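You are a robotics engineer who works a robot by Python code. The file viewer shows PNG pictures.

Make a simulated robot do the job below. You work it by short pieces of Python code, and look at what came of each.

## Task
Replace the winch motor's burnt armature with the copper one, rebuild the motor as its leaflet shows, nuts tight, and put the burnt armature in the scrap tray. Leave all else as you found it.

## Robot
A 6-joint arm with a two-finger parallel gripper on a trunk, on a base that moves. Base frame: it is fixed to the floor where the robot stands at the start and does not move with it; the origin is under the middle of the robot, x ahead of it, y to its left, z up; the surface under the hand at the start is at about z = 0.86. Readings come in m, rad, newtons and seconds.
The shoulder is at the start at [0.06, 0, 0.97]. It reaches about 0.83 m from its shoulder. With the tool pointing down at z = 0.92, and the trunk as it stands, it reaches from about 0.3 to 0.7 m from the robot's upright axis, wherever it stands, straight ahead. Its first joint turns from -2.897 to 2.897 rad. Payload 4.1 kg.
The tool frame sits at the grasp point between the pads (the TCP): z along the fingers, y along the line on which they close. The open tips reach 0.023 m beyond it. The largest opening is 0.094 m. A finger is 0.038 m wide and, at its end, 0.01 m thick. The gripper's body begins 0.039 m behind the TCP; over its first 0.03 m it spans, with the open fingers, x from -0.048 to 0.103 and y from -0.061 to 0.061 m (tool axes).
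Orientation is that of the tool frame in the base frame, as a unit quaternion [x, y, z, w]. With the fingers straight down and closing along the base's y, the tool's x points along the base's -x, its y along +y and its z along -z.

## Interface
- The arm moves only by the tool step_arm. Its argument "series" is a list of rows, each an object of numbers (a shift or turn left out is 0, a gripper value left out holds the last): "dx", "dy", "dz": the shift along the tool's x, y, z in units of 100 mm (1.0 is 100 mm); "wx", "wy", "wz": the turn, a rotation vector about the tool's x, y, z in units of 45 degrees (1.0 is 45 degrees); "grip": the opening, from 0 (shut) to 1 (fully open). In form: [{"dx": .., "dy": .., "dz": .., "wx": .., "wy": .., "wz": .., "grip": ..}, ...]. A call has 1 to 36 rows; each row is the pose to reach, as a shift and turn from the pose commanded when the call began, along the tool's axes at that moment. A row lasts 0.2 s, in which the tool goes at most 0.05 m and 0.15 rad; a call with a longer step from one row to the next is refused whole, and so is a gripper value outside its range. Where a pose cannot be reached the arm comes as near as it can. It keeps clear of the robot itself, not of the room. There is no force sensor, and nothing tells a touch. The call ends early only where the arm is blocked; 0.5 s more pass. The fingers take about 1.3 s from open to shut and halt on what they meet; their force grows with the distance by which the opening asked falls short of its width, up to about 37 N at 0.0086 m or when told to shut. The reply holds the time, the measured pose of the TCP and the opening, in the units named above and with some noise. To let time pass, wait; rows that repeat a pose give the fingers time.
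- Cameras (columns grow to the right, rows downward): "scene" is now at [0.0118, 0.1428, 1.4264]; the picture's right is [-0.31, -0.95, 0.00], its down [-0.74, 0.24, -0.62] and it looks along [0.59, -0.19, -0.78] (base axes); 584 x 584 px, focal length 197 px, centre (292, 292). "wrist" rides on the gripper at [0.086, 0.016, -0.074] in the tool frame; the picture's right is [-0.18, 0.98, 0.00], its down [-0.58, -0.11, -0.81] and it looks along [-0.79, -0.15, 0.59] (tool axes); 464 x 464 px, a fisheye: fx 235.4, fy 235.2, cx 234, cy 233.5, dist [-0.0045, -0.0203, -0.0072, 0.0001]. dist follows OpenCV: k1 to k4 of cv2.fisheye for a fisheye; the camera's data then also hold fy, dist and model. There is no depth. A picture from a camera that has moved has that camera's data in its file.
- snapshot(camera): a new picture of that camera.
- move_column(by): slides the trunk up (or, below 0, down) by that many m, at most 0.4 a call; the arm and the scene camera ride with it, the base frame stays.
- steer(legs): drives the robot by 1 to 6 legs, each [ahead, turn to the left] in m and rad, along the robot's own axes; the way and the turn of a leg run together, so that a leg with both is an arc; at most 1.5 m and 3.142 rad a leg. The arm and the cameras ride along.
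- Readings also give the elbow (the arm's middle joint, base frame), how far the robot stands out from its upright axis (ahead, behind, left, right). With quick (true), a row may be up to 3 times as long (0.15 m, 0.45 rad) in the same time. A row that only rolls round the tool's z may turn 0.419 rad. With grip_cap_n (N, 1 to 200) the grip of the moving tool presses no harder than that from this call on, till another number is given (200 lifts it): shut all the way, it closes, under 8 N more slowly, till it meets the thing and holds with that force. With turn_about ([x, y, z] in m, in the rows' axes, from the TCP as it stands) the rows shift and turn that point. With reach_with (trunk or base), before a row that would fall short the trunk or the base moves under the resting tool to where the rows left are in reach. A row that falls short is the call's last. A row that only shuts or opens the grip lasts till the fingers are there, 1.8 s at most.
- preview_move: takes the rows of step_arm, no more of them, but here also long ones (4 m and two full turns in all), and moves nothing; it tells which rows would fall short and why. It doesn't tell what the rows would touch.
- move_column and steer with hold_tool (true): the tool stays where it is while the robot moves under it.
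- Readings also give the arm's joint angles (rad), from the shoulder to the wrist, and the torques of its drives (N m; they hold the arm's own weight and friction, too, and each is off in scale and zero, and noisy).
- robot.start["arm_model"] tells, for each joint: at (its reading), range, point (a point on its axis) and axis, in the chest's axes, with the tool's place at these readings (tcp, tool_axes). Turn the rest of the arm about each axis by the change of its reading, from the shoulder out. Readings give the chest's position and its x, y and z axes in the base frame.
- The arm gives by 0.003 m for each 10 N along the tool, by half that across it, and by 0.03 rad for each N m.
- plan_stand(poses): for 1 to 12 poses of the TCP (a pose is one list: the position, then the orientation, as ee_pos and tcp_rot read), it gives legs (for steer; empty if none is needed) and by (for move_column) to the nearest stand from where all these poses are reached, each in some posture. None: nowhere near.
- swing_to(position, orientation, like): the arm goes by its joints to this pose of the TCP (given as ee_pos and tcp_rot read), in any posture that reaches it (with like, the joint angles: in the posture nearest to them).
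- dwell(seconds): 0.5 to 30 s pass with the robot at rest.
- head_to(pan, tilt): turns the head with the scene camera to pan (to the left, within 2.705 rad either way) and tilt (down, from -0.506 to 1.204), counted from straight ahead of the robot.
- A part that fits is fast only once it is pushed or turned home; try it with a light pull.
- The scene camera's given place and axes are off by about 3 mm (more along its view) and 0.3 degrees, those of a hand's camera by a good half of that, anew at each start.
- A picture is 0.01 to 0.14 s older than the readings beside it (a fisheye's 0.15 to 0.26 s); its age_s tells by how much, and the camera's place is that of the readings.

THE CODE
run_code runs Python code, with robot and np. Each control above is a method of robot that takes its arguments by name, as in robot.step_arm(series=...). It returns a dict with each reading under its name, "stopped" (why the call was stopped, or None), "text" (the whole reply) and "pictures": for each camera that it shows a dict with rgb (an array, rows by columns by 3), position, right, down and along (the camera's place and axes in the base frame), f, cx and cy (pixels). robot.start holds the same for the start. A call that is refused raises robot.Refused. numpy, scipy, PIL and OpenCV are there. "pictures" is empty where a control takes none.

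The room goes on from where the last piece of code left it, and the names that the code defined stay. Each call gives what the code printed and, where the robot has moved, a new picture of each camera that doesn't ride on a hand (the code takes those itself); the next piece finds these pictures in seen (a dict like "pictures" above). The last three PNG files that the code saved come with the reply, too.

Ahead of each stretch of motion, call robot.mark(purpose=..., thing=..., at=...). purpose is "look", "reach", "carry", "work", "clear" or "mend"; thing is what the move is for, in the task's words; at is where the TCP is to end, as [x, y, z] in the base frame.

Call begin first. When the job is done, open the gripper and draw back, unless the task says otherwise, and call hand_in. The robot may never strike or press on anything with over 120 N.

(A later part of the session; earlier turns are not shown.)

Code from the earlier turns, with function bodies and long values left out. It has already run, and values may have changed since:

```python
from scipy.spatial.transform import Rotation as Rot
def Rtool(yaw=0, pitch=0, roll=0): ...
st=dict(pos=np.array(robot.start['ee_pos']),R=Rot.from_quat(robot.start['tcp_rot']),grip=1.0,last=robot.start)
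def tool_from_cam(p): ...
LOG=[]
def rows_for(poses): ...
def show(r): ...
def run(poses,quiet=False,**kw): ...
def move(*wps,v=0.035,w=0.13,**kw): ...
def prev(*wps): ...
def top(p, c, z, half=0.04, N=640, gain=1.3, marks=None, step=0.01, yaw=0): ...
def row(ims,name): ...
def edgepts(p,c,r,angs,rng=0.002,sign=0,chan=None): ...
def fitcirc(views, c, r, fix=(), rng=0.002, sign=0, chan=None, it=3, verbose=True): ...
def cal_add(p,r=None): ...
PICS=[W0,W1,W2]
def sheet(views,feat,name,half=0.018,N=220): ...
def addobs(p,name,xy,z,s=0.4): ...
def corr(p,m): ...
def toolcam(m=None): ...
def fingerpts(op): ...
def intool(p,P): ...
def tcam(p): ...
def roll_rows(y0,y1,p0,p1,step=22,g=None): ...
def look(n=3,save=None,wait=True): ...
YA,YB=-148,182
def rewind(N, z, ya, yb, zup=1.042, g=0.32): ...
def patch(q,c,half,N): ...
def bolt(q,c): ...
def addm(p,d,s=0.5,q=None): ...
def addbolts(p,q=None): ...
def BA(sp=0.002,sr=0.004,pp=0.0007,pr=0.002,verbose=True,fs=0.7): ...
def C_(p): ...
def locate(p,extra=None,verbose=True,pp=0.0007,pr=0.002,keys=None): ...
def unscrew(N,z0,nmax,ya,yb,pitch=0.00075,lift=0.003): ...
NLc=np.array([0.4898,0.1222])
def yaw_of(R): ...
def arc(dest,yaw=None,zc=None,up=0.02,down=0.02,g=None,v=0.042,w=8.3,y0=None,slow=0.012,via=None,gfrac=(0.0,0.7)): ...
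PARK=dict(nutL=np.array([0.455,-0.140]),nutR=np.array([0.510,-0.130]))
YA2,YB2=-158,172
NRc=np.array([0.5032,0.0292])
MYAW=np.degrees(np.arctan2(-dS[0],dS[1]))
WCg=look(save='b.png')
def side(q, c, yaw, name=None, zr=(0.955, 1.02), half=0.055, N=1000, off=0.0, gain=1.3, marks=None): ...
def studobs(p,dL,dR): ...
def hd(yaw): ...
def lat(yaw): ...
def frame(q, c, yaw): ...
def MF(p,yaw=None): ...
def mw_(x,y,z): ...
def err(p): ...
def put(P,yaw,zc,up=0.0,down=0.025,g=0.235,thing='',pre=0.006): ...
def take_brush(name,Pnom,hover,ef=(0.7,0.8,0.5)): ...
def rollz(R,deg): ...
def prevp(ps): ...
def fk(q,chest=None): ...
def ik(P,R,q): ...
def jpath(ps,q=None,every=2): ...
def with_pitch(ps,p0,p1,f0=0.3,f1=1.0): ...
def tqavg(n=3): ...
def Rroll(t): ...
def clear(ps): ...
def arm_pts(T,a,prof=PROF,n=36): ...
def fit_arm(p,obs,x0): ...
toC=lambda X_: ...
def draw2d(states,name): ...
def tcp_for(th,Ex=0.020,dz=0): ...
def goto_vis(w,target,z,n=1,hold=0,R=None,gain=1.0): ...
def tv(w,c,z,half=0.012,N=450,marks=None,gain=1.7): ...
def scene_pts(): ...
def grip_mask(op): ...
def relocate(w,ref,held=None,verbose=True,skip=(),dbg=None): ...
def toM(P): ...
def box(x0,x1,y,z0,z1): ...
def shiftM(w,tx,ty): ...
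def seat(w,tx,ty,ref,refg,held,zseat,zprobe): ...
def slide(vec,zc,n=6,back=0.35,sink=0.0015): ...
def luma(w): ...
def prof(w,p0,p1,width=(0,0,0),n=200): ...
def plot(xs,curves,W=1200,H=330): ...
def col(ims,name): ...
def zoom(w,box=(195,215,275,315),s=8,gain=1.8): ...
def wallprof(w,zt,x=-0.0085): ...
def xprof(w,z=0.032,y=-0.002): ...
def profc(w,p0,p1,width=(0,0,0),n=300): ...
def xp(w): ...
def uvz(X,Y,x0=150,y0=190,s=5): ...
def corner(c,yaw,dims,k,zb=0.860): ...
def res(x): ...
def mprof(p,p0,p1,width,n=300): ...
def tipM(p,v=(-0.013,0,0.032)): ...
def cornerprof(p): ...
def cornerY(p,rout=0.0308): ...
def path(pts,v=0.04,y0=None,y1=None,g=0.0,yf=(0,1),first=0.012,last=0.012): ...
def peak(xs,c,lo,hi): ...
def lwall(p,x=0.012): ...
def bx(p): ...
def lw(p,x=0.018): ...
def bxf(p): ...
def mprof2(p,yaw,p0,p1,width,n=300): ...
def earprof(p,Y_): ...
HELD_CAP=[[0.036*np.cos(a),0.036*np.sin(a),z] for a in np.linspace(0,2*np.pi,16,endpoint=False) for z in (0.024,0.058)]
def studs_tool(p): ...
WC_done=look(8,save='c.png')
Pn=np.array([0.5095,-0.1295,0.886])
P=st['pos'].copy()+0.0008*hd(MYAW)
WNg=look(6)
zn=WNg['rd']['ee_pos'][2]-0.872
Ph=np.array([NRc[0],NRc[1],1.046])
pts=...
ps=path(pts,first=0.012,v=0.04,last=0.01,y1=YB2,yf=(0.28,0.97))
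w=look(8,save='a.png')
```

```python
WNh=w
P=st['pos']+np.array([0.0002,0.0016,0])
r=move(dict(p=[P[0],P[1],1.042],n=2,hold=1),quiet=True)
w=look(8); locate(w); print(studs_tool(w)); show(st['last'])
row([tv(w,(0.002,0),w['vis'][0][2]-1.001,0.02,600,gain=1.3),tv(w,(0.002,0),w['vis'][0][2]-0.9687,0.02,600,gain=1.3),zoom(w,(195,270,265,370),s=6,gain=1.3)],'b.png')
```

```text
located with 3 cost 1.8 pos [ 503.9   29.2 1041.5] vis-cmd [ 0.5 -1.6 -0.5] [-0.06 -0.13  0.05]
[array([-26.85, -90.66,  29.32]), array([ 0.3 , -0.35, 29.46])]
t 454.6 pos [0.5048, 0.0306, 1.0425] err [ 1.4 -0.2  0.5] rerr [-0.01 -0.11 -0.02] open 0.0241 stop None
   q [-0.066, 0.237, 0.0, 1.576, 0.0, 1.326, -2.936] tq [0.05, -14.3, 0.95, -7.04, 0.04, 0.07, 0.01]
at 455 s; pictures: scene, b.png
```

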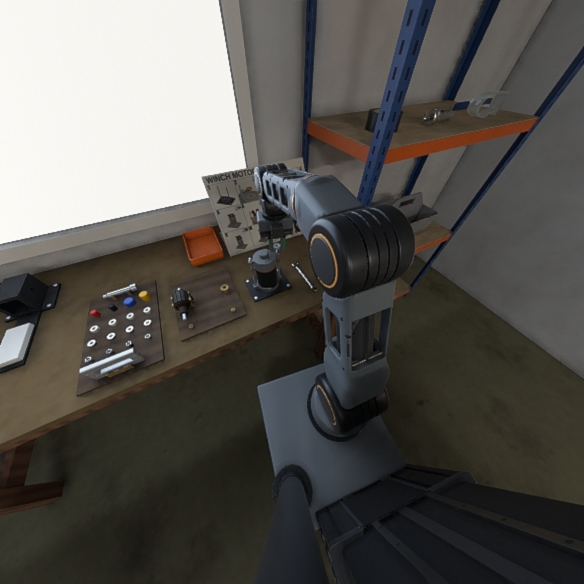

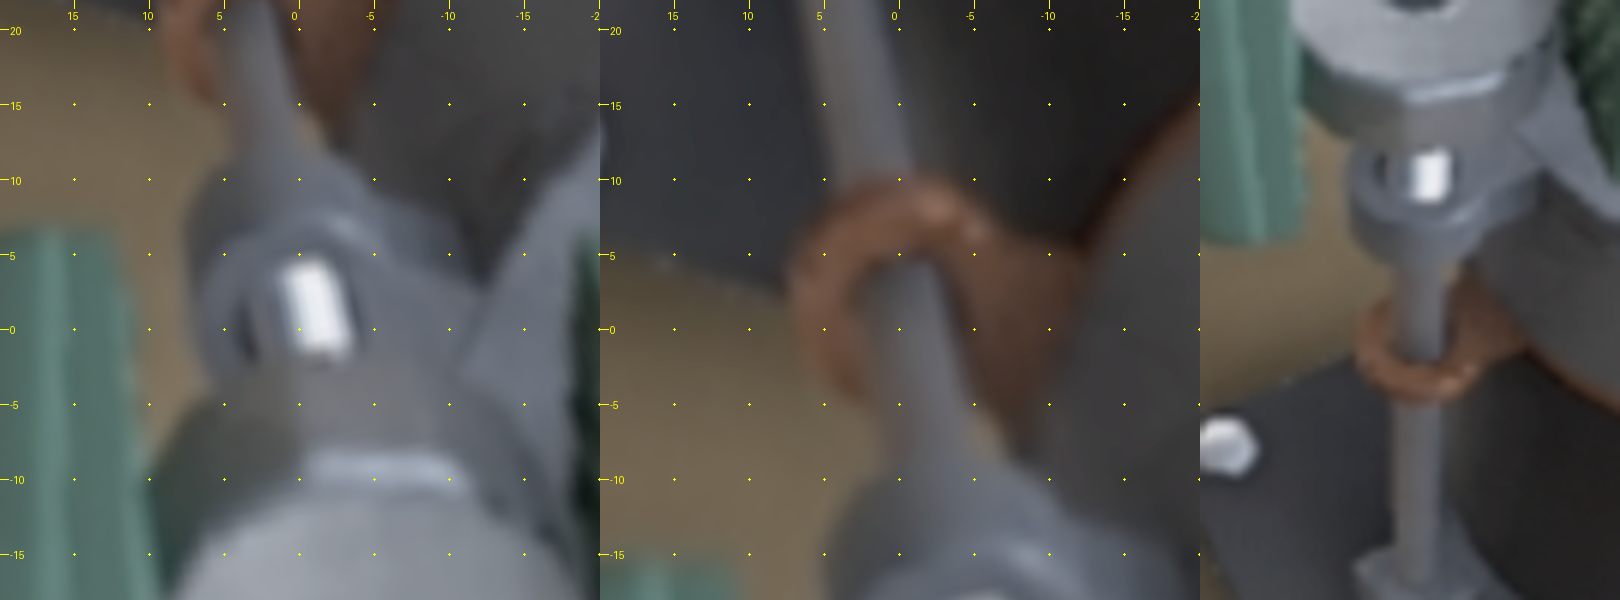

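```python
P=st['pos']+np.array([0.0009,0.0001,0])
r=move(dict(p=[P[0],P[1],1.041],n=1,hold=1),dict(p=[P[0],P[1],1.033],v=0.002),quiet=True)
w=look(6); locate(w); print(studs_tool(w)); show(st['last'])
row([tv(w,(0.002,0),zn,0.02,600,gain=1.3),zoom(w,(195,245,265,345),s=6,gain=1.3)],'b.png')
for i,p in enumerate(PICS[:30]):
    if 'cmd' in p and np.linalg.norm(p['cmd'][0][:2]-NRc)<0.004 or np.linalg.norm(p['cmd'][0][:2]-NLc)<0.004: print(i,np.round(p['cmd'][0],4),p['open'],np.round(p['cmd'][1].as_euler('xyz',degrees=True)),p['rd']['joint torques'] if 'rd' in p else '')
```

```text
located with 3 cost 0.5 pos [ 504.5   29.2 1031.8] vis-cmd [ 0.2 -1.7 -1.2] [-0.07  0.03  0.04]
[array([-27.43, -90.55,  19.71]), array([-0.26, -0.24, 19.82])]
t 456.6 pos [0.5048, 0.0293, 1.0319] err [ 0.5 -1.6 -1.1] rerr [-0.   -0.   -0.02] open 0.0241 stop None
   q [-0.068, 0.246, 0.0, 1.595, 0.0, 1.3, -2.934] tq [-0.86, -15.2, 1.08, -8.12, 0.35, -0.28, 0.04]
Traceback (most recent call last):
  File "code146", line 7, in <module>
    if 'cmd' in p and np.linalg.norm(p['cmd'][0][:2]-NRc)<0.004 or np.linalg.norm(p['cmd'][0][:2]-NLc)<0.004: print(i,np.round(p['cmd'][0],4),p['open'],np.round(p['cmd'][1].as_euler('xyz',degrees=True)),p['rd']['joint torques'] if 'rd' in p else '')
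                                                                                  ~^^^^^^^
KeyError: 'cmd'
at 457 s; pictures: scene, b.png
```

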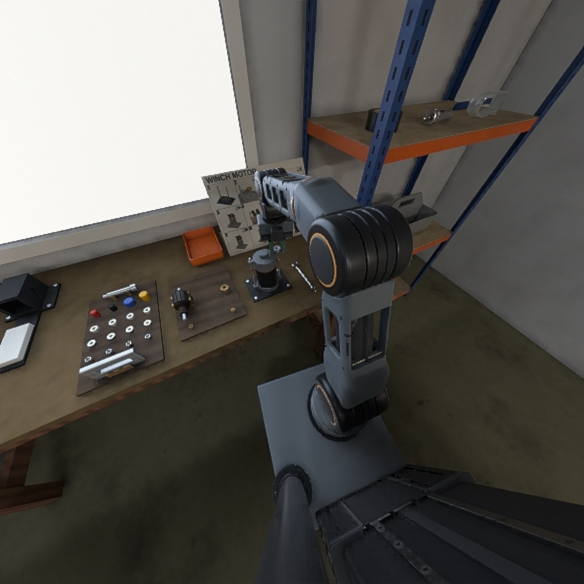

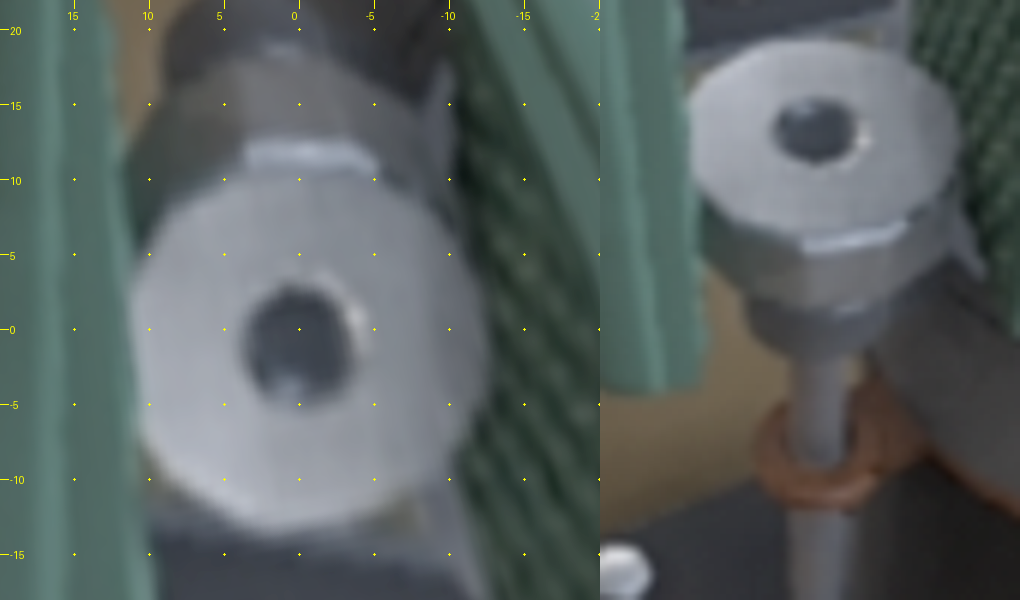

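```python
AX=np.array([0.5034,0.0297])
robot.mark(purpose='work',thing='right thumb nut',at=[AX[0],AX[1],1.028])
def stroke(AX,y0,y1,z0,z1,off=(0,0),step=22):
    n=int(np.ceil(abs(y1-y0)/step)); o=[]
    for i in range(1,n+1):
        R=Rtool(y0+(y1-y0)*i/n); o.append((np.array([AX[0],AX[1],z0+(z1-z0)*i/n])-R.apply([off[0],off[1],0]),R,0.0))
    st['yaw']=y1
    return o
p0=np.array([AX[0],AX[1],1.031])-st['R'].apply([-0.0005,0,0])
ps=[(p0,st['R'],0.0)]+stroke(AX,YB2,YA2,1.031,1.0303,(-0.0005,0))
try: r=run(ps)
except robot.Refused as e:
    print('refused',e); ps=[(np.array([*AX,1.031]),st['R'],0.0)]+stroke(AX,YB2,YA2,1.031,1.0303); r=run(ps)
w=look(6); locate(w); print(studs_tool(w)); show(st['last'])
row([tv(w,(0.002,0),zn,0.02,600,gain=1.3),zoom(w,(195,245,265,345),s=6,gain=1.3)],'b.png')
```

```text
t 460.4 pos [0.5046, 0.0306, 1.0312] err [0.7 0.7 0.9] rerr [0.11 0.02 0.15] open 0.0241 stop None
   q [-0.066, 0.246, 0.0, 1.597, 0.002, 1.3, 2.82] tq [-0.24, -13.77, 1.04, -6.79, -0.12, 0.12, 0.09]
located with 3 cost 1.1 pos [ 504.9   29.4 1031.4] vis-cmd [ 1.1 -0.5  1.1] [0.01 0.05 0.11]
[array([ 21.23, -92.12,  19.48]), array([-0.5 , -0.35, 19.45])]
t 460.9 pos [0.5046, 0.0306, 1.0312] err [0.7 0.7 0.9] rerr [0.11 0.02 0.15] open 0.0241 stop None
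   q [-0.066, 0.246, 0.0, 1.597, 0.002, 1.3, 2.822] tq [0.08, -14.13, 0.97, -6.79, 0.0, 0.08, 0.01]
at 461 s; pictures: scene, b.png
```

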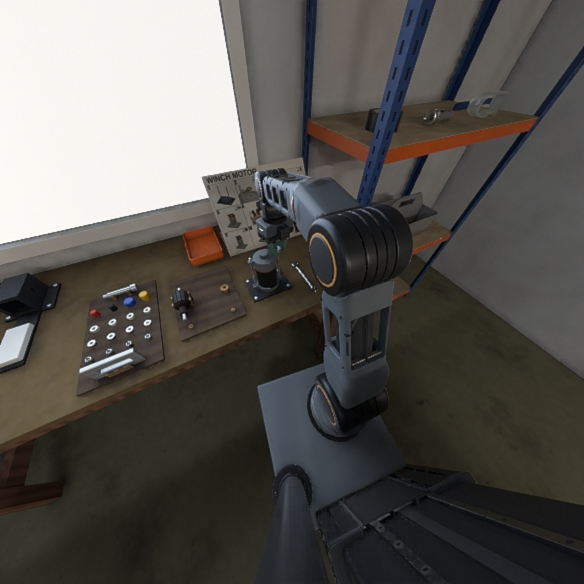

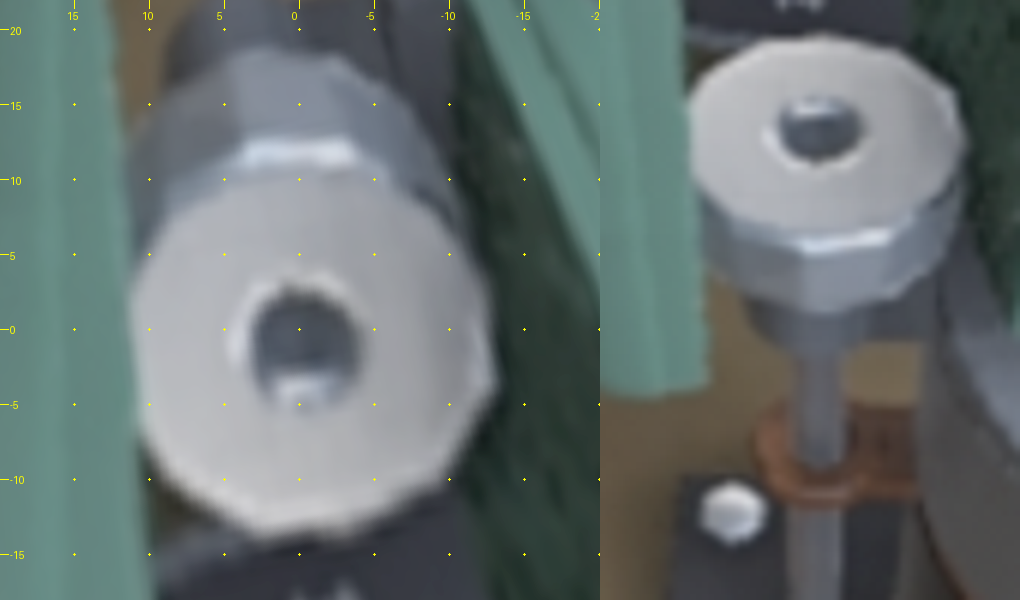

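```python
def screw_stroke(AX,z,ya,yb,yend=None,dz=0.0007):
    ps=rewind(AX,z,st['yaw'],yb)
    ps+=stroke(AX,yb,ya if yend is None else yend,z,z-dz*(yb-(ya if yend is None else yend))/330,step=23.7)
    return run(ps)
for z in (1.0303,1.0296):
    r=screw_stroke(AX,z,YA2,YB2)
    if r['stopped'] or abs(r['joint torques'][6])>0.25: break
w=look(6); locate(w); print(studs_tool(w)); show(st['last'])
row([tv(w,(0.002,0),zn,0.02,600,gain=1.3),zoom(w,(195,245,265,345),s=6,gain=1.3)],'b.png')
```

```text
t 469.3 pos [0.5043, 0.0297, 1.0293] err [ 0.9  0.  -0.3] rerr [0.   0.   0.01] open 0.0241 stop None
   q [-0.066, 0.244, 0.0, 1.602, 0.0, 1.293, 2.824] tq [1.55, -14.55, 1.02, -6.44, -0.38, 0.1, 0.06]
t 477.6 pos [0.503, 0.0294, 1.0282] err [-0.4 -0.3 -0.7] rerr [ 0.    0.   -0.55] open 0.024 stop None
   q [-0.066, 0.246, 0.0, 1.606, 0.0, 1.29, 2.833] tq [1.22, -14.66, 0.96, -6.78, -0.41, 0.12, 0.09]
located with 3 cost 5.3 pos [ 504.3   29.1 1028.6] vis-cmd [ 0.9 -0.6 -0.3] [-0.05 -0.08 -0.56]
[array([ 20.78, -92.41,  16.51]), array([ 0.12, -0.4 , 16.61])]
t 478.1 pos [0.503, 0.0294, 1.0282] err [-0.4 -0.3 -0.7] rerr [ 0.    0.   -0.55] open 0.024 stop None
   q [-0.066, 0.246, 0.0, 1.606, 0.0, 1.29, 2.833] tq [1.24, -14.53, 1.06, -6.95, -0.43, 0.19, 0.06]
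at 478 s; pictures: scene, b.png
```

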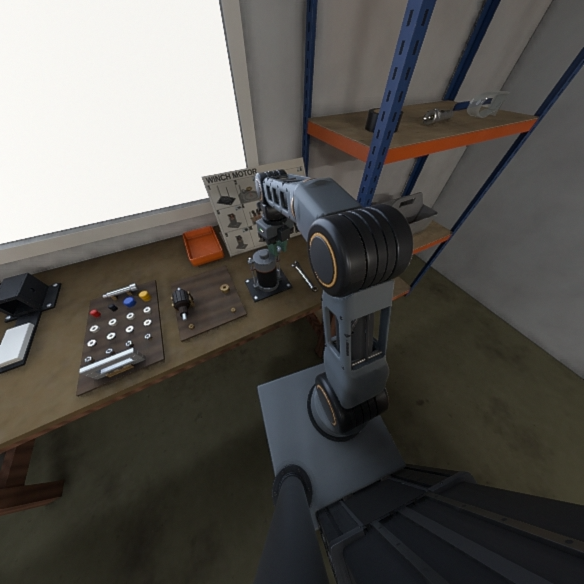

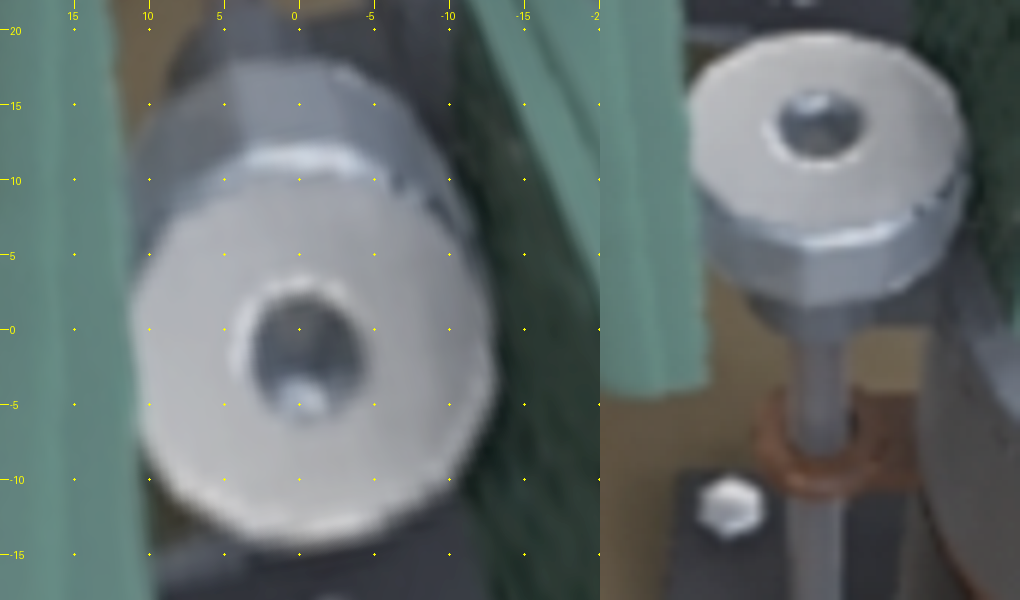

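```python
AX=np.array([0.5034,0.0300])
r=screw_stroke(AX,1.0291,YA2,YB2)
def nut_top(w,sx,zpl=0.0151):
    # hole centre seen in plane zpl, with the stud's tool x known
    pass
w=look(6); locate(w); print(studs_tool(w)); show(st['last'])
row([tv(w,(0.002,0),zn,0.02,600,gain=1.3),zoom(w,(195,245,265,345),s=6,gain=1.3)],'b.png')
```

```text
t 486.8 pos [0.5038, 0.0294, 1.0298] err [ 0.4 -0.6  1.4] rerr [ 0.    0.   -0.32] open 0.0241 stop None
   q [-0.068, 0.248, 0.0, 1.602, -0.002, 1.295, 2.829] tq [0.01, -12.97, 0.89, -5.86, 0.03, 0.09, 0.03]
located with 3 cost 4.2 pos [ 504.3   29.4 1028.5] vis-cmd [ 0.9 -0.6  0.1] [-0.23  0.05 -0.33]
[array([ 21.12, -92.05,  16.14]), array([ 0.08, -0.12, 16.51])]
t 487.3 pos [0.5038, 0.0294, 1.0298] err [ 0.4 -0.6  1.4] rerr [-0.11 -0.02 -0.44] open 0.0241 stop None
   q [-0.068, 0.248, 0.0, 1.602, -0.002, 1.295, 2.833] tq [0.06, -12.89, 1.08, -5.84, 0.06, 0.14, 0.05]
at 487 s; pictures: scene, b.png
```

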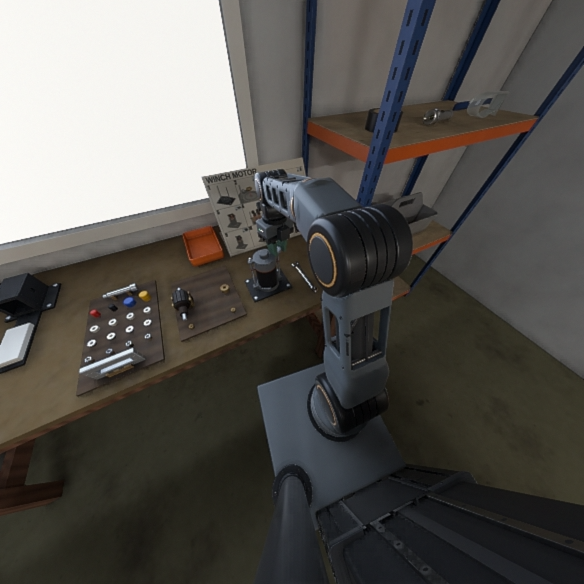

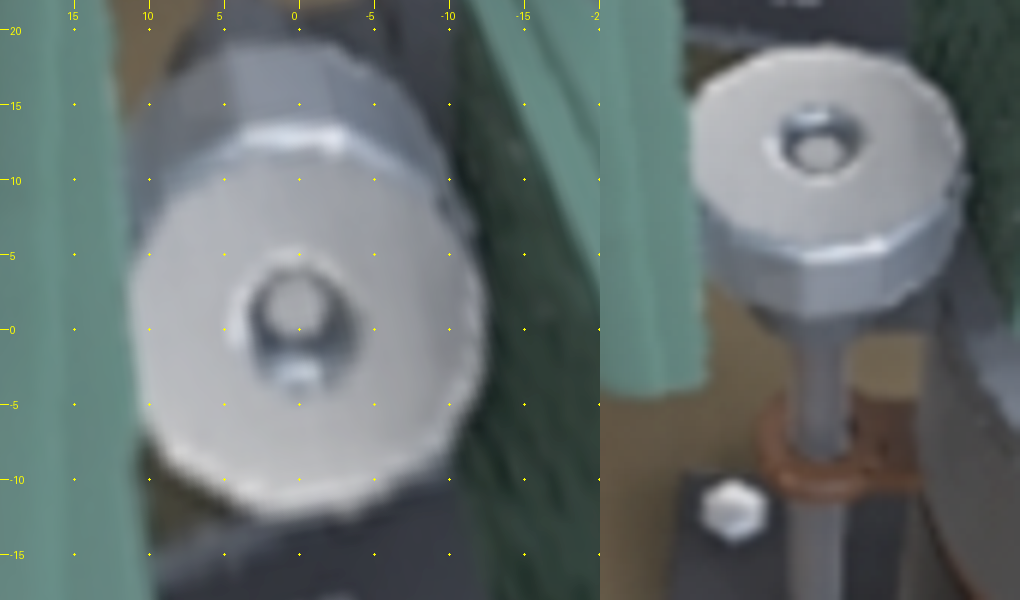

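```python
def tighten_arcs(AX,z,ya,arc_=82,lim=0.3):
    while st['yaw']-ya>1:
        y0=st['yaw']; y1=max(ya,y0-arc_)
        r=run(stroke(AX,y0,y1,z,z-0.0001,step=21),quiet=True); z-=0.0001
        lag=np.degrees((Rot.from_quat(r['tcp_rot'])*st['R'].inv()).as_rotvec()[2])
        print('yaw',round(y1),'tq7',r['joint torques'][6],'lag',round(lag,2),'open',r['opening'],'tq',r['joint torques'],r['stopped'])
        if r['stopped'] or abs(r['joint torques'][6])>lim: return True
    return False
r=run(rewind(AX,1.0285,st['yaw'],YB2)); st['yaw']=YB2
hit=tighten_arcs(AX,1.0285,YA2,83)
w=look(6); locate(w); print(studs_tool(w)); show(st['last'])
row([tv(w,(0.002,0),zn,0.02,600,gain=1.3),zoom(w,(195,245,265,345),s=6,gain=1.3)],'b.png')
```

```text
t 492.2 pos [0.505, 0.0308, 1.0265] err [ 1.6  0.8 -2. ] rerr [-0.11  0.01  0.09] open 0.0241 stop None
   q [-0.066, 0.248, 0.0, 1.606, -0.002, 1.288, -2.936] tq [1.02, -14.7, 0.95, -7.6, -0.22, 0.36, -0.03]
yaw 89 tq7 0.1 lag -0.13 open 0.0241 tq [1.36, -15.42, 1.04, -7.68, -0.39, 0.25, 0.1] None
yaw 6 tq7 0.17 lag -0.16 open 0.0241 tq [1.3, -16.42, 0.96, -8.29, -0.42, 0.19, 0.17] None
yaw -77 tq7 0.29 lag 0.56 open 0.0242 tq [0.61, -16.14, 1.15, -8.46, 0.01, 0.39, 0.29] None
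yaw -158 tq7 0.29 lag 0.15 open 0.0244 tq [0.24, -14.51, 0.9, -6.75, 0.19, 0.15, 0.29] None
located with 3 cost 3.1 pos [ 504.6   29.5 1028.6] vis-cmd [ 1.2 -0.5  0.5] [-0.09 -0.35  0.13]
[array([ 21.42, -91.91,  16.35]), array([-0.35, -0.15, 16.59])]
t 498.0 pos [0.504, 0.0296, 1.0281] err [ 0.6 -0.4  0. ] rerr [ 0.13 -0.09  0.15] open 0.0242 stop None
   q [-0.066, 0.244, 0.0, 1.607, 0.002, 1.286, 2.822] tq [1.14, -14.45, 0.98, -6.45, -0.39, 0.18, 0.18]
at 499 s; pictures: scene, b.png
```

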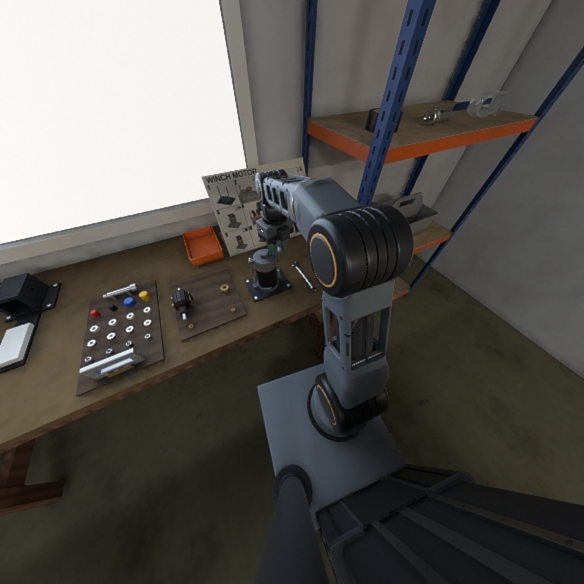

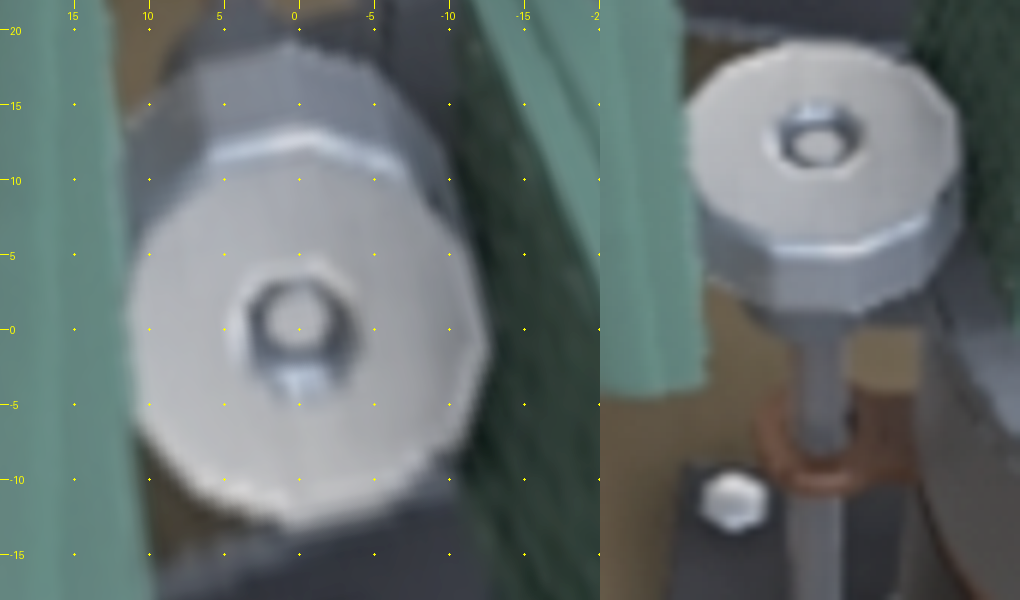

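```python
WNR_t=w
for i,(P,R,r) in enumerate(LOG[:30]):
    h=R.apply([-1,0,0]); print(i,r['clock'],np.round(P,4),round(np.degrees(np.arctan2(h[1],h[0]))),r['opening'],r['joint torques'][6],np.round(np.degrees((Rot.from_quat(r['tcp_rot'])*R.inv()).as_rotvec()[2]),2),r['ee_pos'][2])
for i,p in enumerate(PICS[:24]):
    print(i,np.round(tool_from_cam(p)[0],4) if p.get('model') else 'scene',p.get('open'),'vis' in p)
```

```text
0 2.3 [0.6945 0.0002 1.1009] 10 0.0937 0.06 -0.13 1.1002
1 4.2 [0.494 0.126 1.1  ] 8 0.0395 -0.03 -0.09 1.0983
2 8.5 [0.4865 0.123  1.048 ] -148 0.0386 -0.01 -0.2 1.0502
3 9.9 [0.489  0.1227 1.027 ] -148 0.0304 -0.02 0.16 1.0262
4 10.7 [0.489  0.1227 1.027 ] -148 0.0242 0.07 0.16 1.0262
5 12.3 [0.489  0.1227 1.027 ] -64 0.0242 -0.03 -0.01 1.0273
6 14.0 [0.489  0.1227 1.0278] 56 0.0242 -0.04 0.46 1.0277
7 15.6 [0.489  0.1227 1.0286] -178 0.0242 -0.05 0.29 1.0272
8 21.0 [0.4894 0.1227 1.0275] -148 0.0248 0.0 -0.06 1.0278
9 22.8 [0.4894 0.1227 1.0285] 8 0.0248 -0.05 -0.32 1.0274
10 25.4 [0.4894 0.1227 1.0305] -178 0.0248 -0.02 -0.05 1.0276
11 31.0 [0.4898 0.1222 1.0292] -148 0.0243 0.02 -0.2 1.0277
12 34.2 [0.4898 0.1222 1.0332] -178 0.0243 0.01 0.06 1.0297
13 40.2 [0.4898 0.1222 1.0303] -148 0.0246 0.01 -0.06 1.03
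14 43.4 [0.4898 0.1222 1.0343] -178 0.0246 0.04 -0.17 1.0293
15 51.8 [0.4898 0.1222 1.0338] -178 0.0242 0.06 0.06 1.0323
16 57.9 [ 0.455 -0.14   0.892] 8 0.0242 -0.02 -0.09 0.891
17 59.1 [ 0.455  -0.14    0.8835] 8 0.0242 0.04 -0.09 0.8861
18 59.9 [ 0.455  -0.14    0.8835] 8 0.032 0.01 0.02 0.8832
19 64.9 [0.504  0.0298 1.043 ] -158 0.0307 -0.02 -0.21 1.042
20 70.5 [0.5032 0.0292 1.0285] 172 0.0243 -0.05 0.2 1.0262
21 78.7 [0.5032 0.0292 1.0313] 172 0.0239 -0.01 0.09 1.0273
22 86.7 [0.5032 0.0292 1.032 ] 172 0.0244 -0.02 0.09 1.0297
23 95.0 [0.5032 0.0292 1.0328] 172 0.0241 -0.04 0.32 1.0308
24 103.7 [0.5032 0.0292 1.0336] 172 0.0239 0.06 -0.14 1.0343
25 110.0 [ 0.51   -0.13    0.8852] 8 0.0239 0.03 -0.2 0.8867
26 110.8 [ 0.51   -0.13    0.8852] 8 0.032 0.02 -0.2 0.8866
27 113.9 [0.4958 0.0757 1.05  ] 9 0.039 0.02 0.12 1.0516
28 116.0 [0.4965 0.0763 1.026 ] 9 0.0297 -0.03 0.12 1.0256
29 117.7 [0.4965 0.0763 1.044 ] 9 0.0297 -0.01 0.12 1.0432
0 [ 0.4207 -0.0864  1.0625] None False
1 [0.6946 0.0001 1.0994] None False
2 [0.4949 0.1252 1.0981] None False
3 [0.4871 0.1219 1.0493] 0.0386 False
4 [0.4899 0.121  1.0266] 0.0304 False
5 [0.4897 0.1214 1.0265] 0.0242 True
6 [0.4911 0.1217 1.0277] 0.0242 False
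7 [0.4897 0.1229 1.0265] 0.0242 False
8 [0.4892 0.1229 1.0272] 0.0242 False
9 [0.4893 0.1229 1.0271] 0.0242 True
10 [0.4883 0.1226 1.027 ] 0.0248 False
11 [0.4911 0.1214 1.0273] 0.0248 True
12 [0.4897 0.122  1.0281] 0.0243 True
13 [0.49   0.1221 1.0301] 0.0246 True
14 [0.4906 0.1206 1.034 ] 0.0242 True
15 [ 0.4555 -0.1408  0.8917] 0.0242 False
16 [ 0.4564 -0.1408  0.8829] 0.032 False
17 [0.5052 0.0305 1.044 ] 0.0307 True
18 [0.5052 0.0289 1.0343] 0.0239 True
19 [ 0.5103 -0.1296  0.8849] 0.032 False
20 [0.4973 0.0764 1.0502] 0.039 True
21 [0.4961 0.0768 1.0269] 0.0297 True
22 [0.4979 0.077  1.0446] 0.0297 True
23 [0.4967 0.0771 1.086 ] 0.0297 True
at 499 s; pictures: none, as the robot has not moved
```

```python
def nv(p,z,N=450,half=0.007): return tv(p,(0.0,0),z,half,N,gain=1.0)
L=[(PICS[4],1.0266-1.013),(PICS[5],1.0265-1.013),(PICS[17],1.044-1.013),(WNR_t,1.0286-1.013)]
row([nv(p,z) for p,z in L],'a.png')
row([nv(p,z,450,0.016) for p,z in L],'b.png')
xs=np.linspace(-8,8,300)
def hp(p,z): return prof(p,(-0.008,-0.0006,z),(0.008,0.001,z),(0,0.0006,0),n=300)
plot(xs,[(n,hp(p,z)) for n,(p,z) in zip(('L open','L grip','R hover','now'),L)],H=400).save('c.png')
```

```text
at 499 s; pictures: a.png, b.png, c.png
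```

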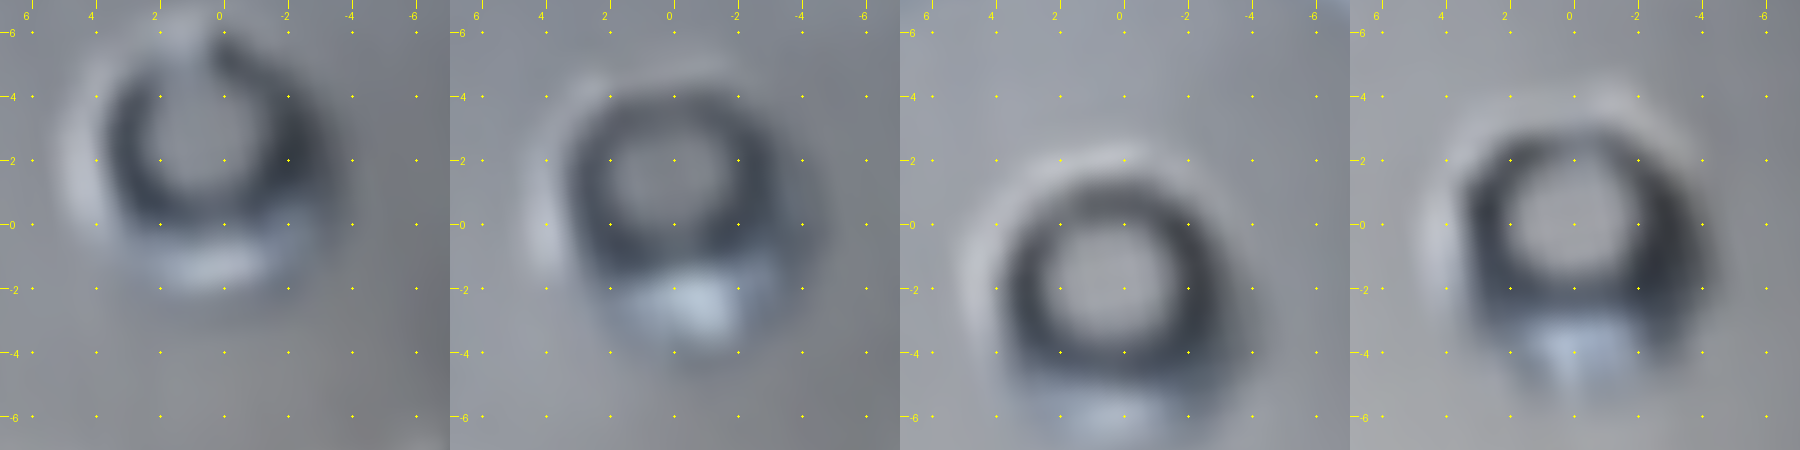

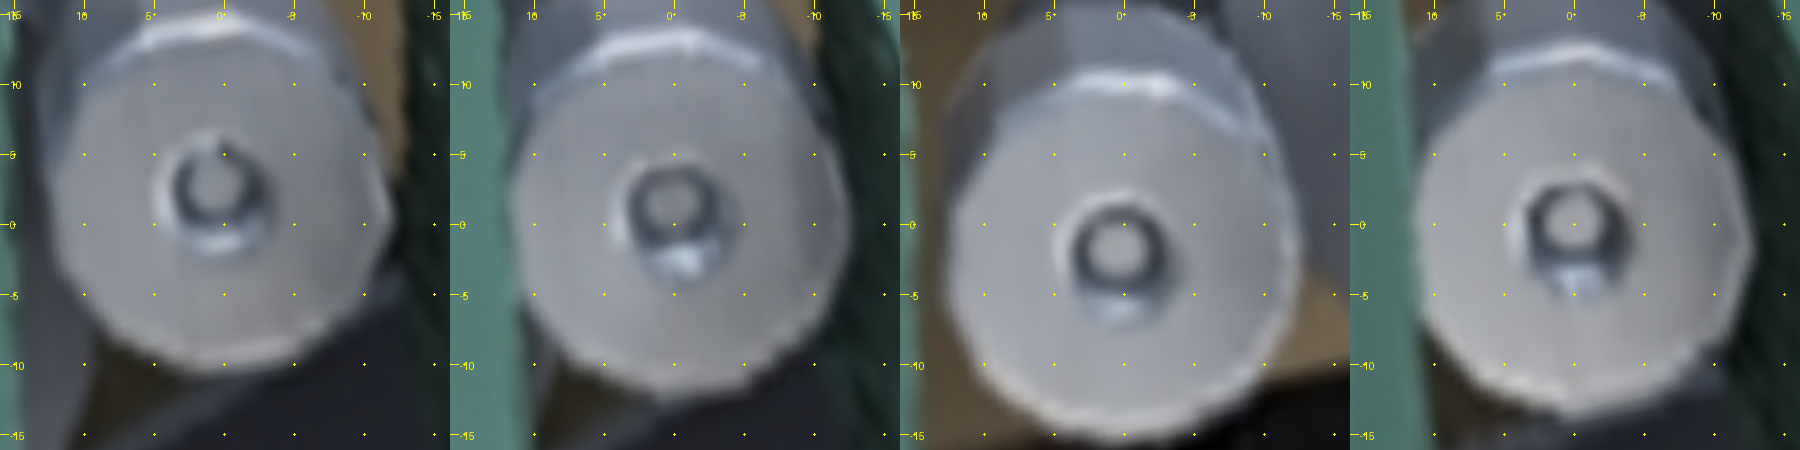

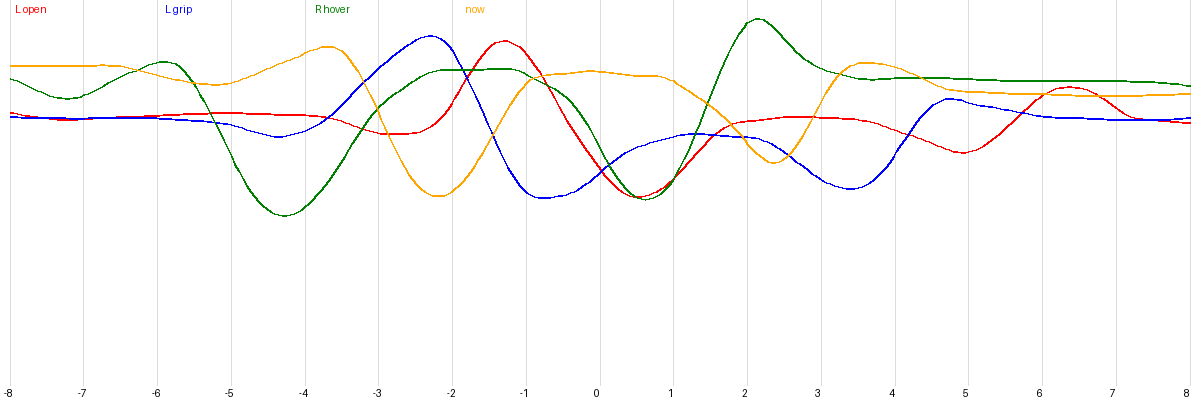

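```python
P=st['pos'].copy()
robot.mark(purpose='clear',thing='right thumb nut',at=[P[0],P[1],1.046])
r=run([(P,st['R'],0.32),(np.array([P[0],P[1],1.045]),st['R'],0.32)],quiet=True)
WNR_done=look(8)
Pn=np.array([0.4560,-0.1400,0.8872])
robot.mark(purpose='reach',thing='left thumb nut',at=Pn.tolist())
pts=np.array([st['pos'],[0.499,0.01,1.052],[0.487,-0.035,1.045],[0.472,-0.085,1.015],[0.460,-0.127,0.96],Pn+[0,-0.001,0.04],Pn+[0,0,0.02]])
ps=path(pts,g=0.35,first=0.02,y1=MYAW,yf=(0.0,0.85)); print(len(ps)); r=run(ps)
w=look(8,save='a.png'); print(w['rd']['ee_pos'])
row([tv(w,(0,0),w['rd']['ee_pos'][2]-0.872,0.022,600,gain=1.3),nv(WNR_done,WNR_done['rd']['ee_pos'][2]-1.013,600,0.016),nv(PICS[17],1.044-1.013,600,0.016)],'b.png')
```

```text
24
t 506.4 pos [0.4574, -0.1405, 0.9068] err [ 1.4 -0.5 -0.4] rerr [-0.12  0.11  0.01] open 0.0325 stop None
   q [0.339, 0.311, 0.0, 1.899, -0.003, 0.935, -0.492] tq [-0.15, -14.88, 0.9, -5.91, 0.05, 0.11, 0.06]
[0.458, -0.1409, 0.9081]
at 507 s; pictures: scene, a.png, b.png
```

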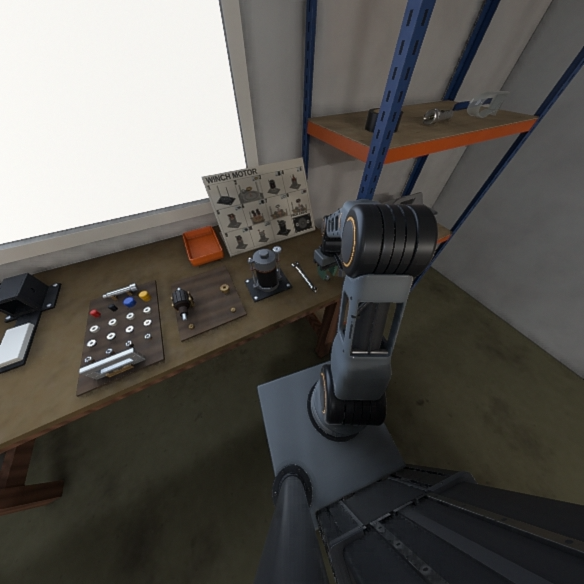

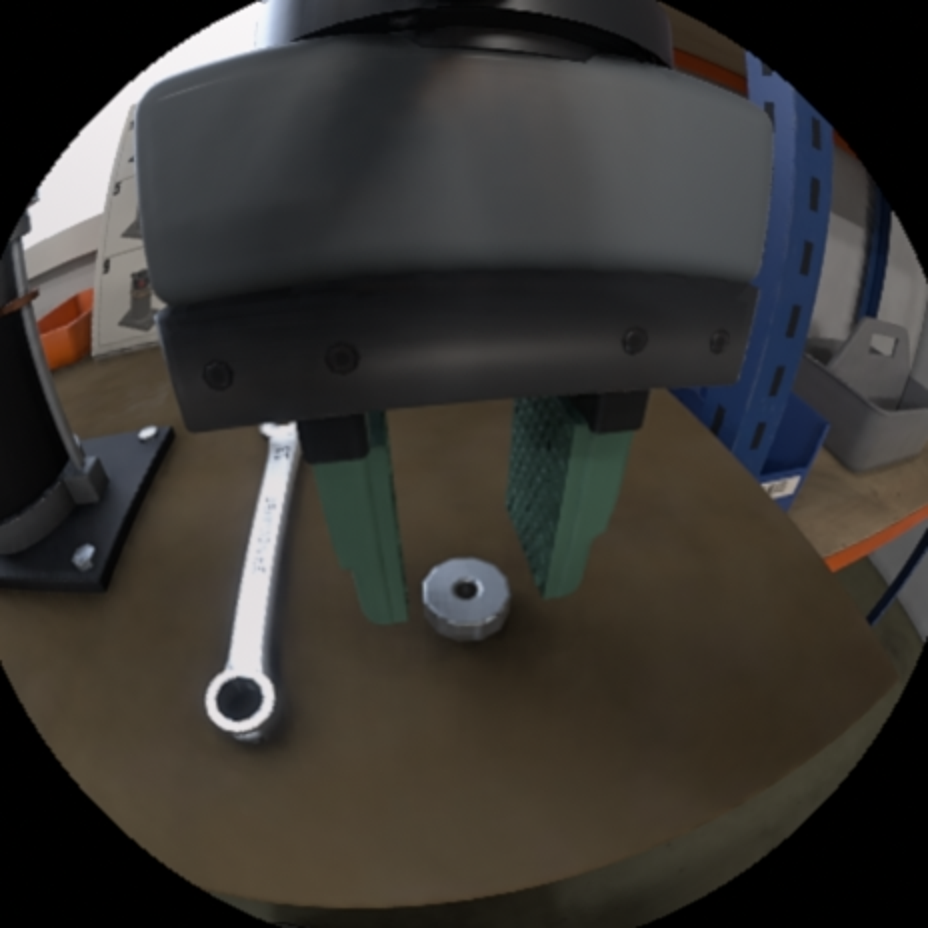

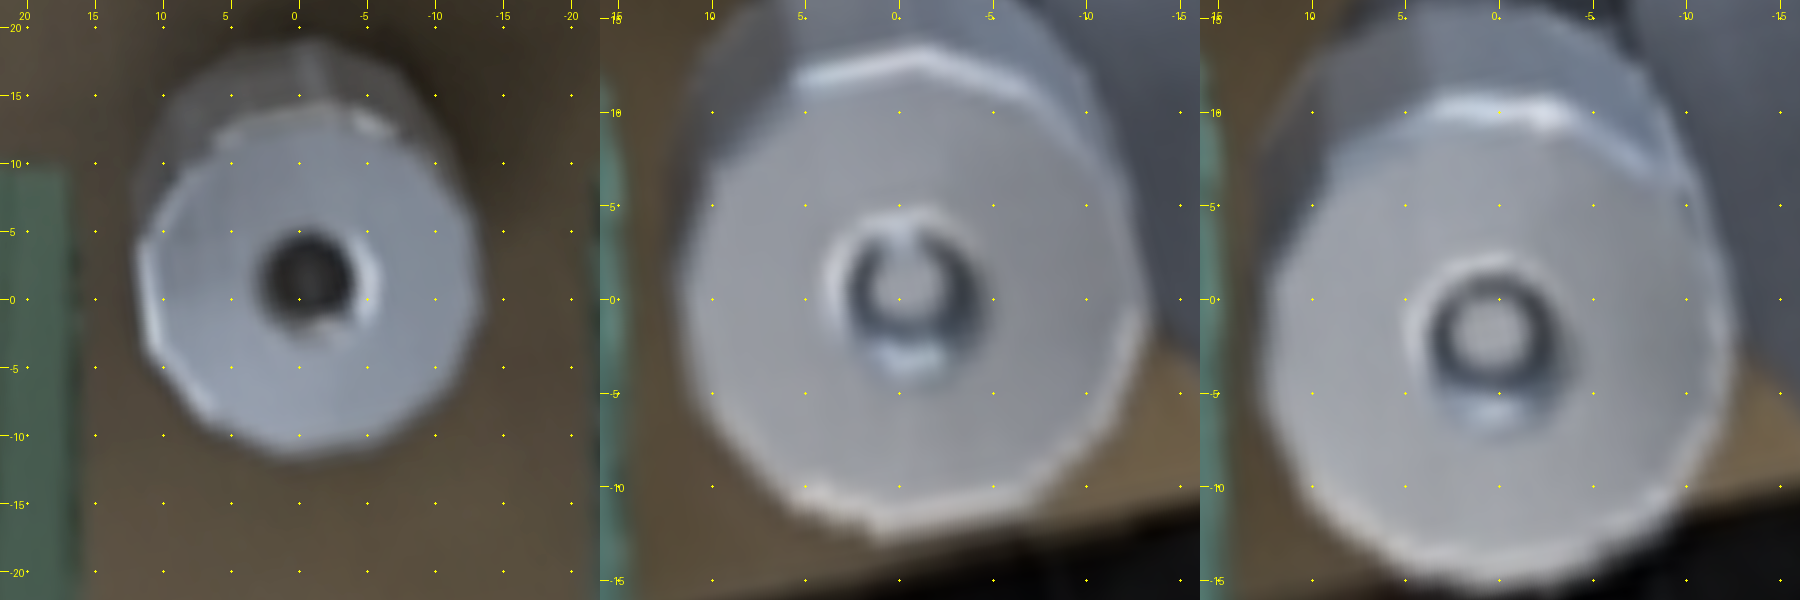

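```python
P=st['pos'].copy()-0.0010*hd(MYAW)-0.0007*lat(MYAW)
r=move(dict(p=[P[0],P[1],0.8872],n=2,g=0.33,hold=1),quiet=True)
r=run([(st['pos'],st['R'],0.0)])
WNg=look(6); zn=WNg['rd']['ee_pos'][2]-0.872; print(zn)
robot.mark(purpose='carry',thing='left thumb nut',at=[NLc[0],NLc[1],1.033])
Ph=np.array([NLc[0]-0.0005,NLc[1]+0.0015,1.044])
pts=np.array([st['pos'],st['pos']+[0,0,0.03],[0.458,-0.11,0.99],[0.463,-0.055,1.045],[0.470,0.02,1.064],[0.482,0.09,1.064],Ph+[-0.0005,-0.003,0.010],Ph])
ps=path(pts,first=0.012,v=0.04,last=0.01,y1=YB,yf=(0.22,0.97)); print(len(ps)); r=run(ps)
w=look(8,save='a.png'); locate(w)
print(studs_tool(w))
row([tv(WNg,(0.002,0),zn,0.02,600,gain=1.3),tv(w,(0.002,0),zn,0.02,600,gain=1.3),tv(w,(0.002,0),w['vis'][0][2]-1.001,0.02,600,gain=1.3)],'b.png')
```

```text
t 509.1 pos [0.4567, -0.1413, 0.8881] err [ 1.6 -0.5  0.9] rerr [-0.11 -0.01 -0.1 ] open 0.0241 stop None
   q [0.34, 0.342, 0.0, 1.918, -0.003, 0.881, -0.494] tq [0.0, -13.92, 0.9, -5.23, 0.05, 0.17, 0.04]
0.016100000000000003
26
t 515.2 pos [0.4904, 0.1233, 1.043] err [ 1.1 -0.4 -1. ] rerr [-0.11 -0.    0.18] open 0.0241 stop None
   q [-0.279, 0.25, 0.0, 1.557, 0.0, 1.335, -2.899] tq [0.06, -14.95, 0.96, -6.84, 0.11, -0.02, 0.07]
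located with 2 cost 5.1 pos [ 491.   122.9 1043.9] vis-cmd [ 1.7 -0.8 -0.1] [-0.12 -0.08  0.03]
[array([-1.11,  0.05, 31.91]), array([ 9.99, 93.7 , 32.12])]
at 516 s; pictures: scene, a.png, b.png
```

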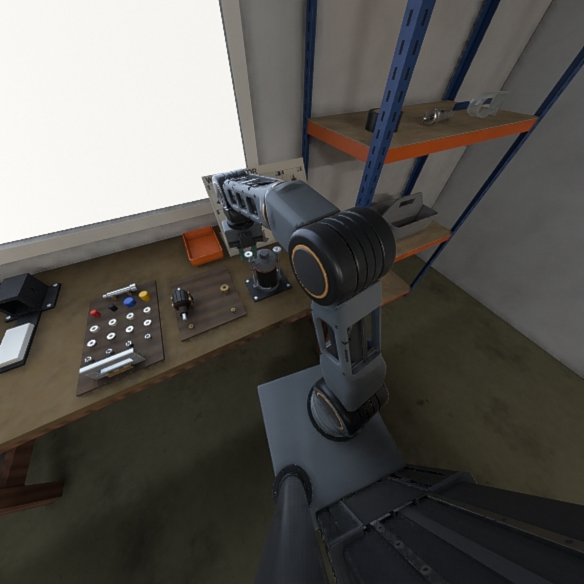

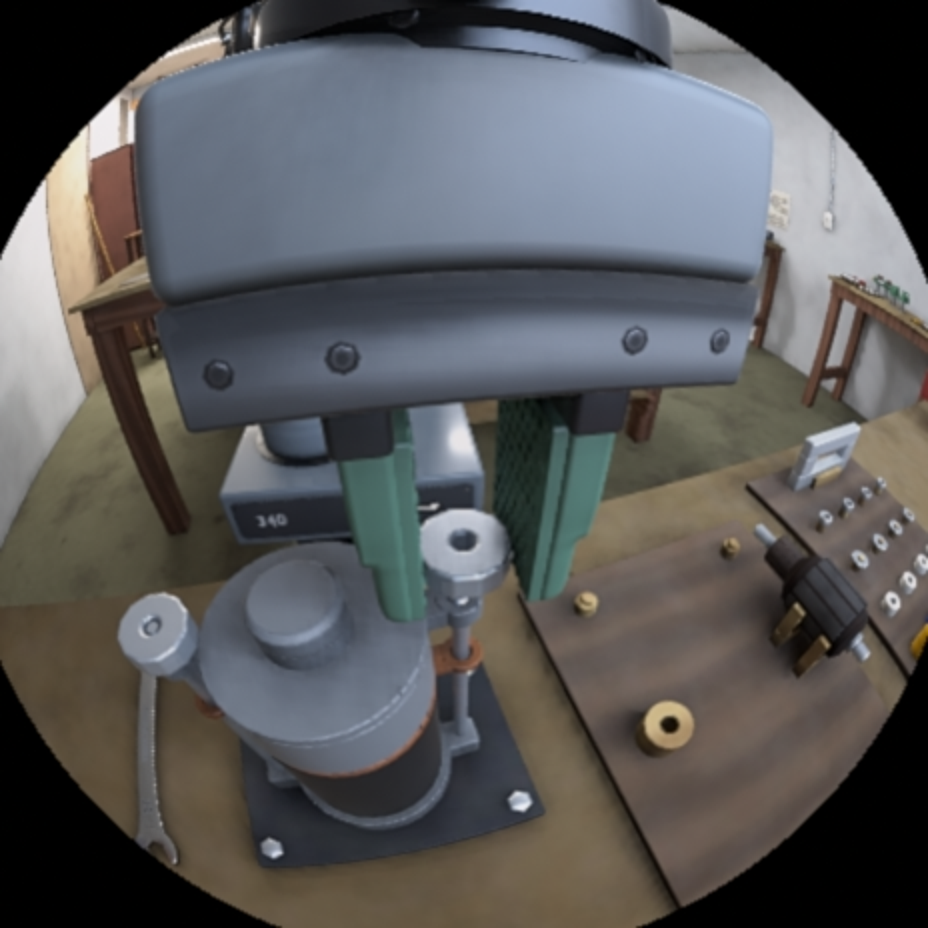

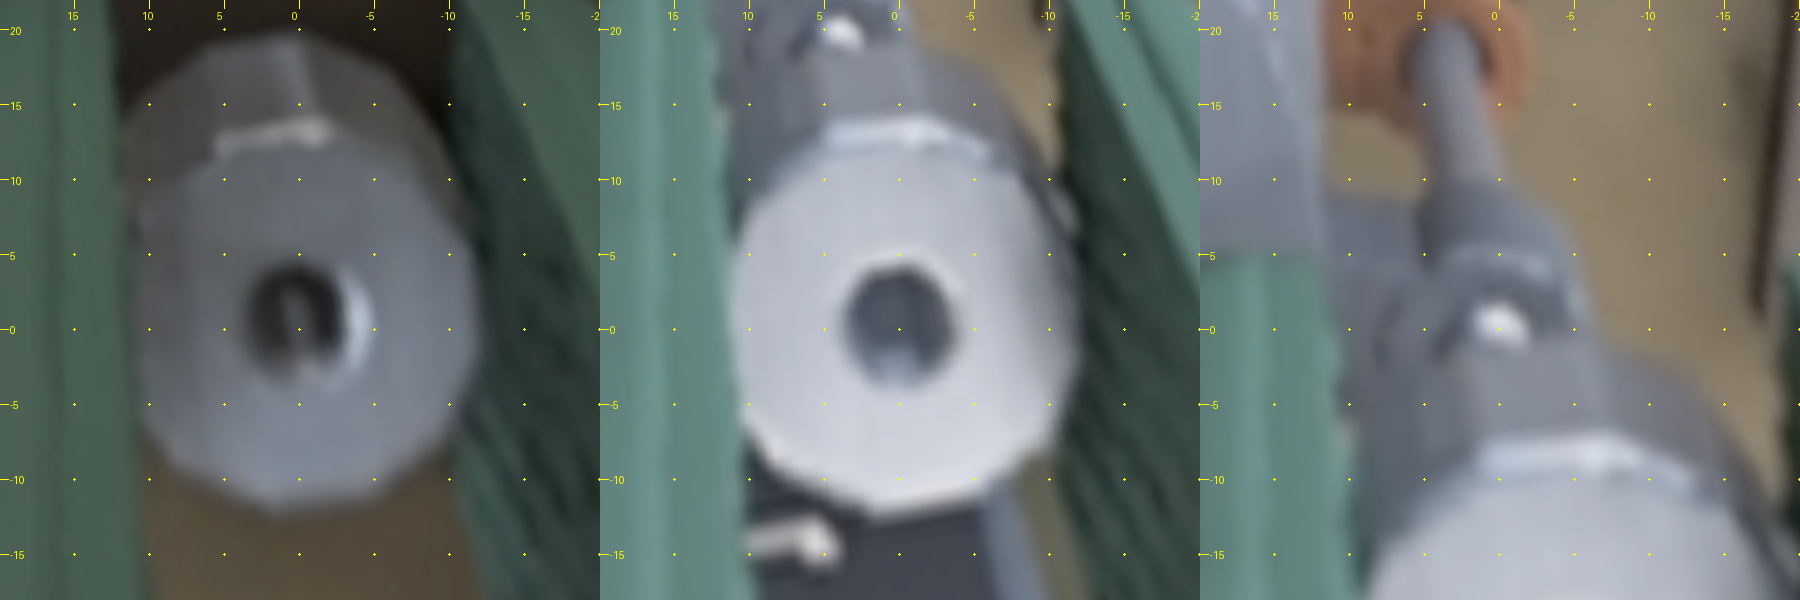

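```python
P=st['pos']+0.0019*hd(YB)
r=move(dict(p=[P[0],P[1],1.043],n=1,hold=1),quiet=True)
w=look(8); locate(w); print(studs_tool(w)); show(st['last'])
row([tv(w,(0.002,0),w['vis'][0][2]-1.001,0.02,600,gain=1.3),tv(w,(0.002,0),w['vis'][0][2]-0.9687,0.02,600,gain=1.3),zoom(w,(195,270,265,370),s=6,gain=1.3)],'b.png')
```

```text
located with 2 cost 0.7 pos [ 489.4  123.5 1042.4] vis-cmd [ 2.  -0.2 -0.6] [-0.09  0.02  0.01]
[array([ 0.5 ,  0.75, 30.43]), array([11.61, 94.4 , 30.57])]
t 516.7 pos [0.4887, 0.1239, 1.0433] err [1.3 0.3 0.3] rerr [-0.11 -0.    0.06] open 0.0241 stop None
   q [-0.281, 0.244, 0.0, 1.566, 0.0, 1.332, -2.896] tq [-0.02, -14.04, 0.92, -7.11, 0.06, 0.07, 0.0]
at 517 s; pictures: scene, b.png
```

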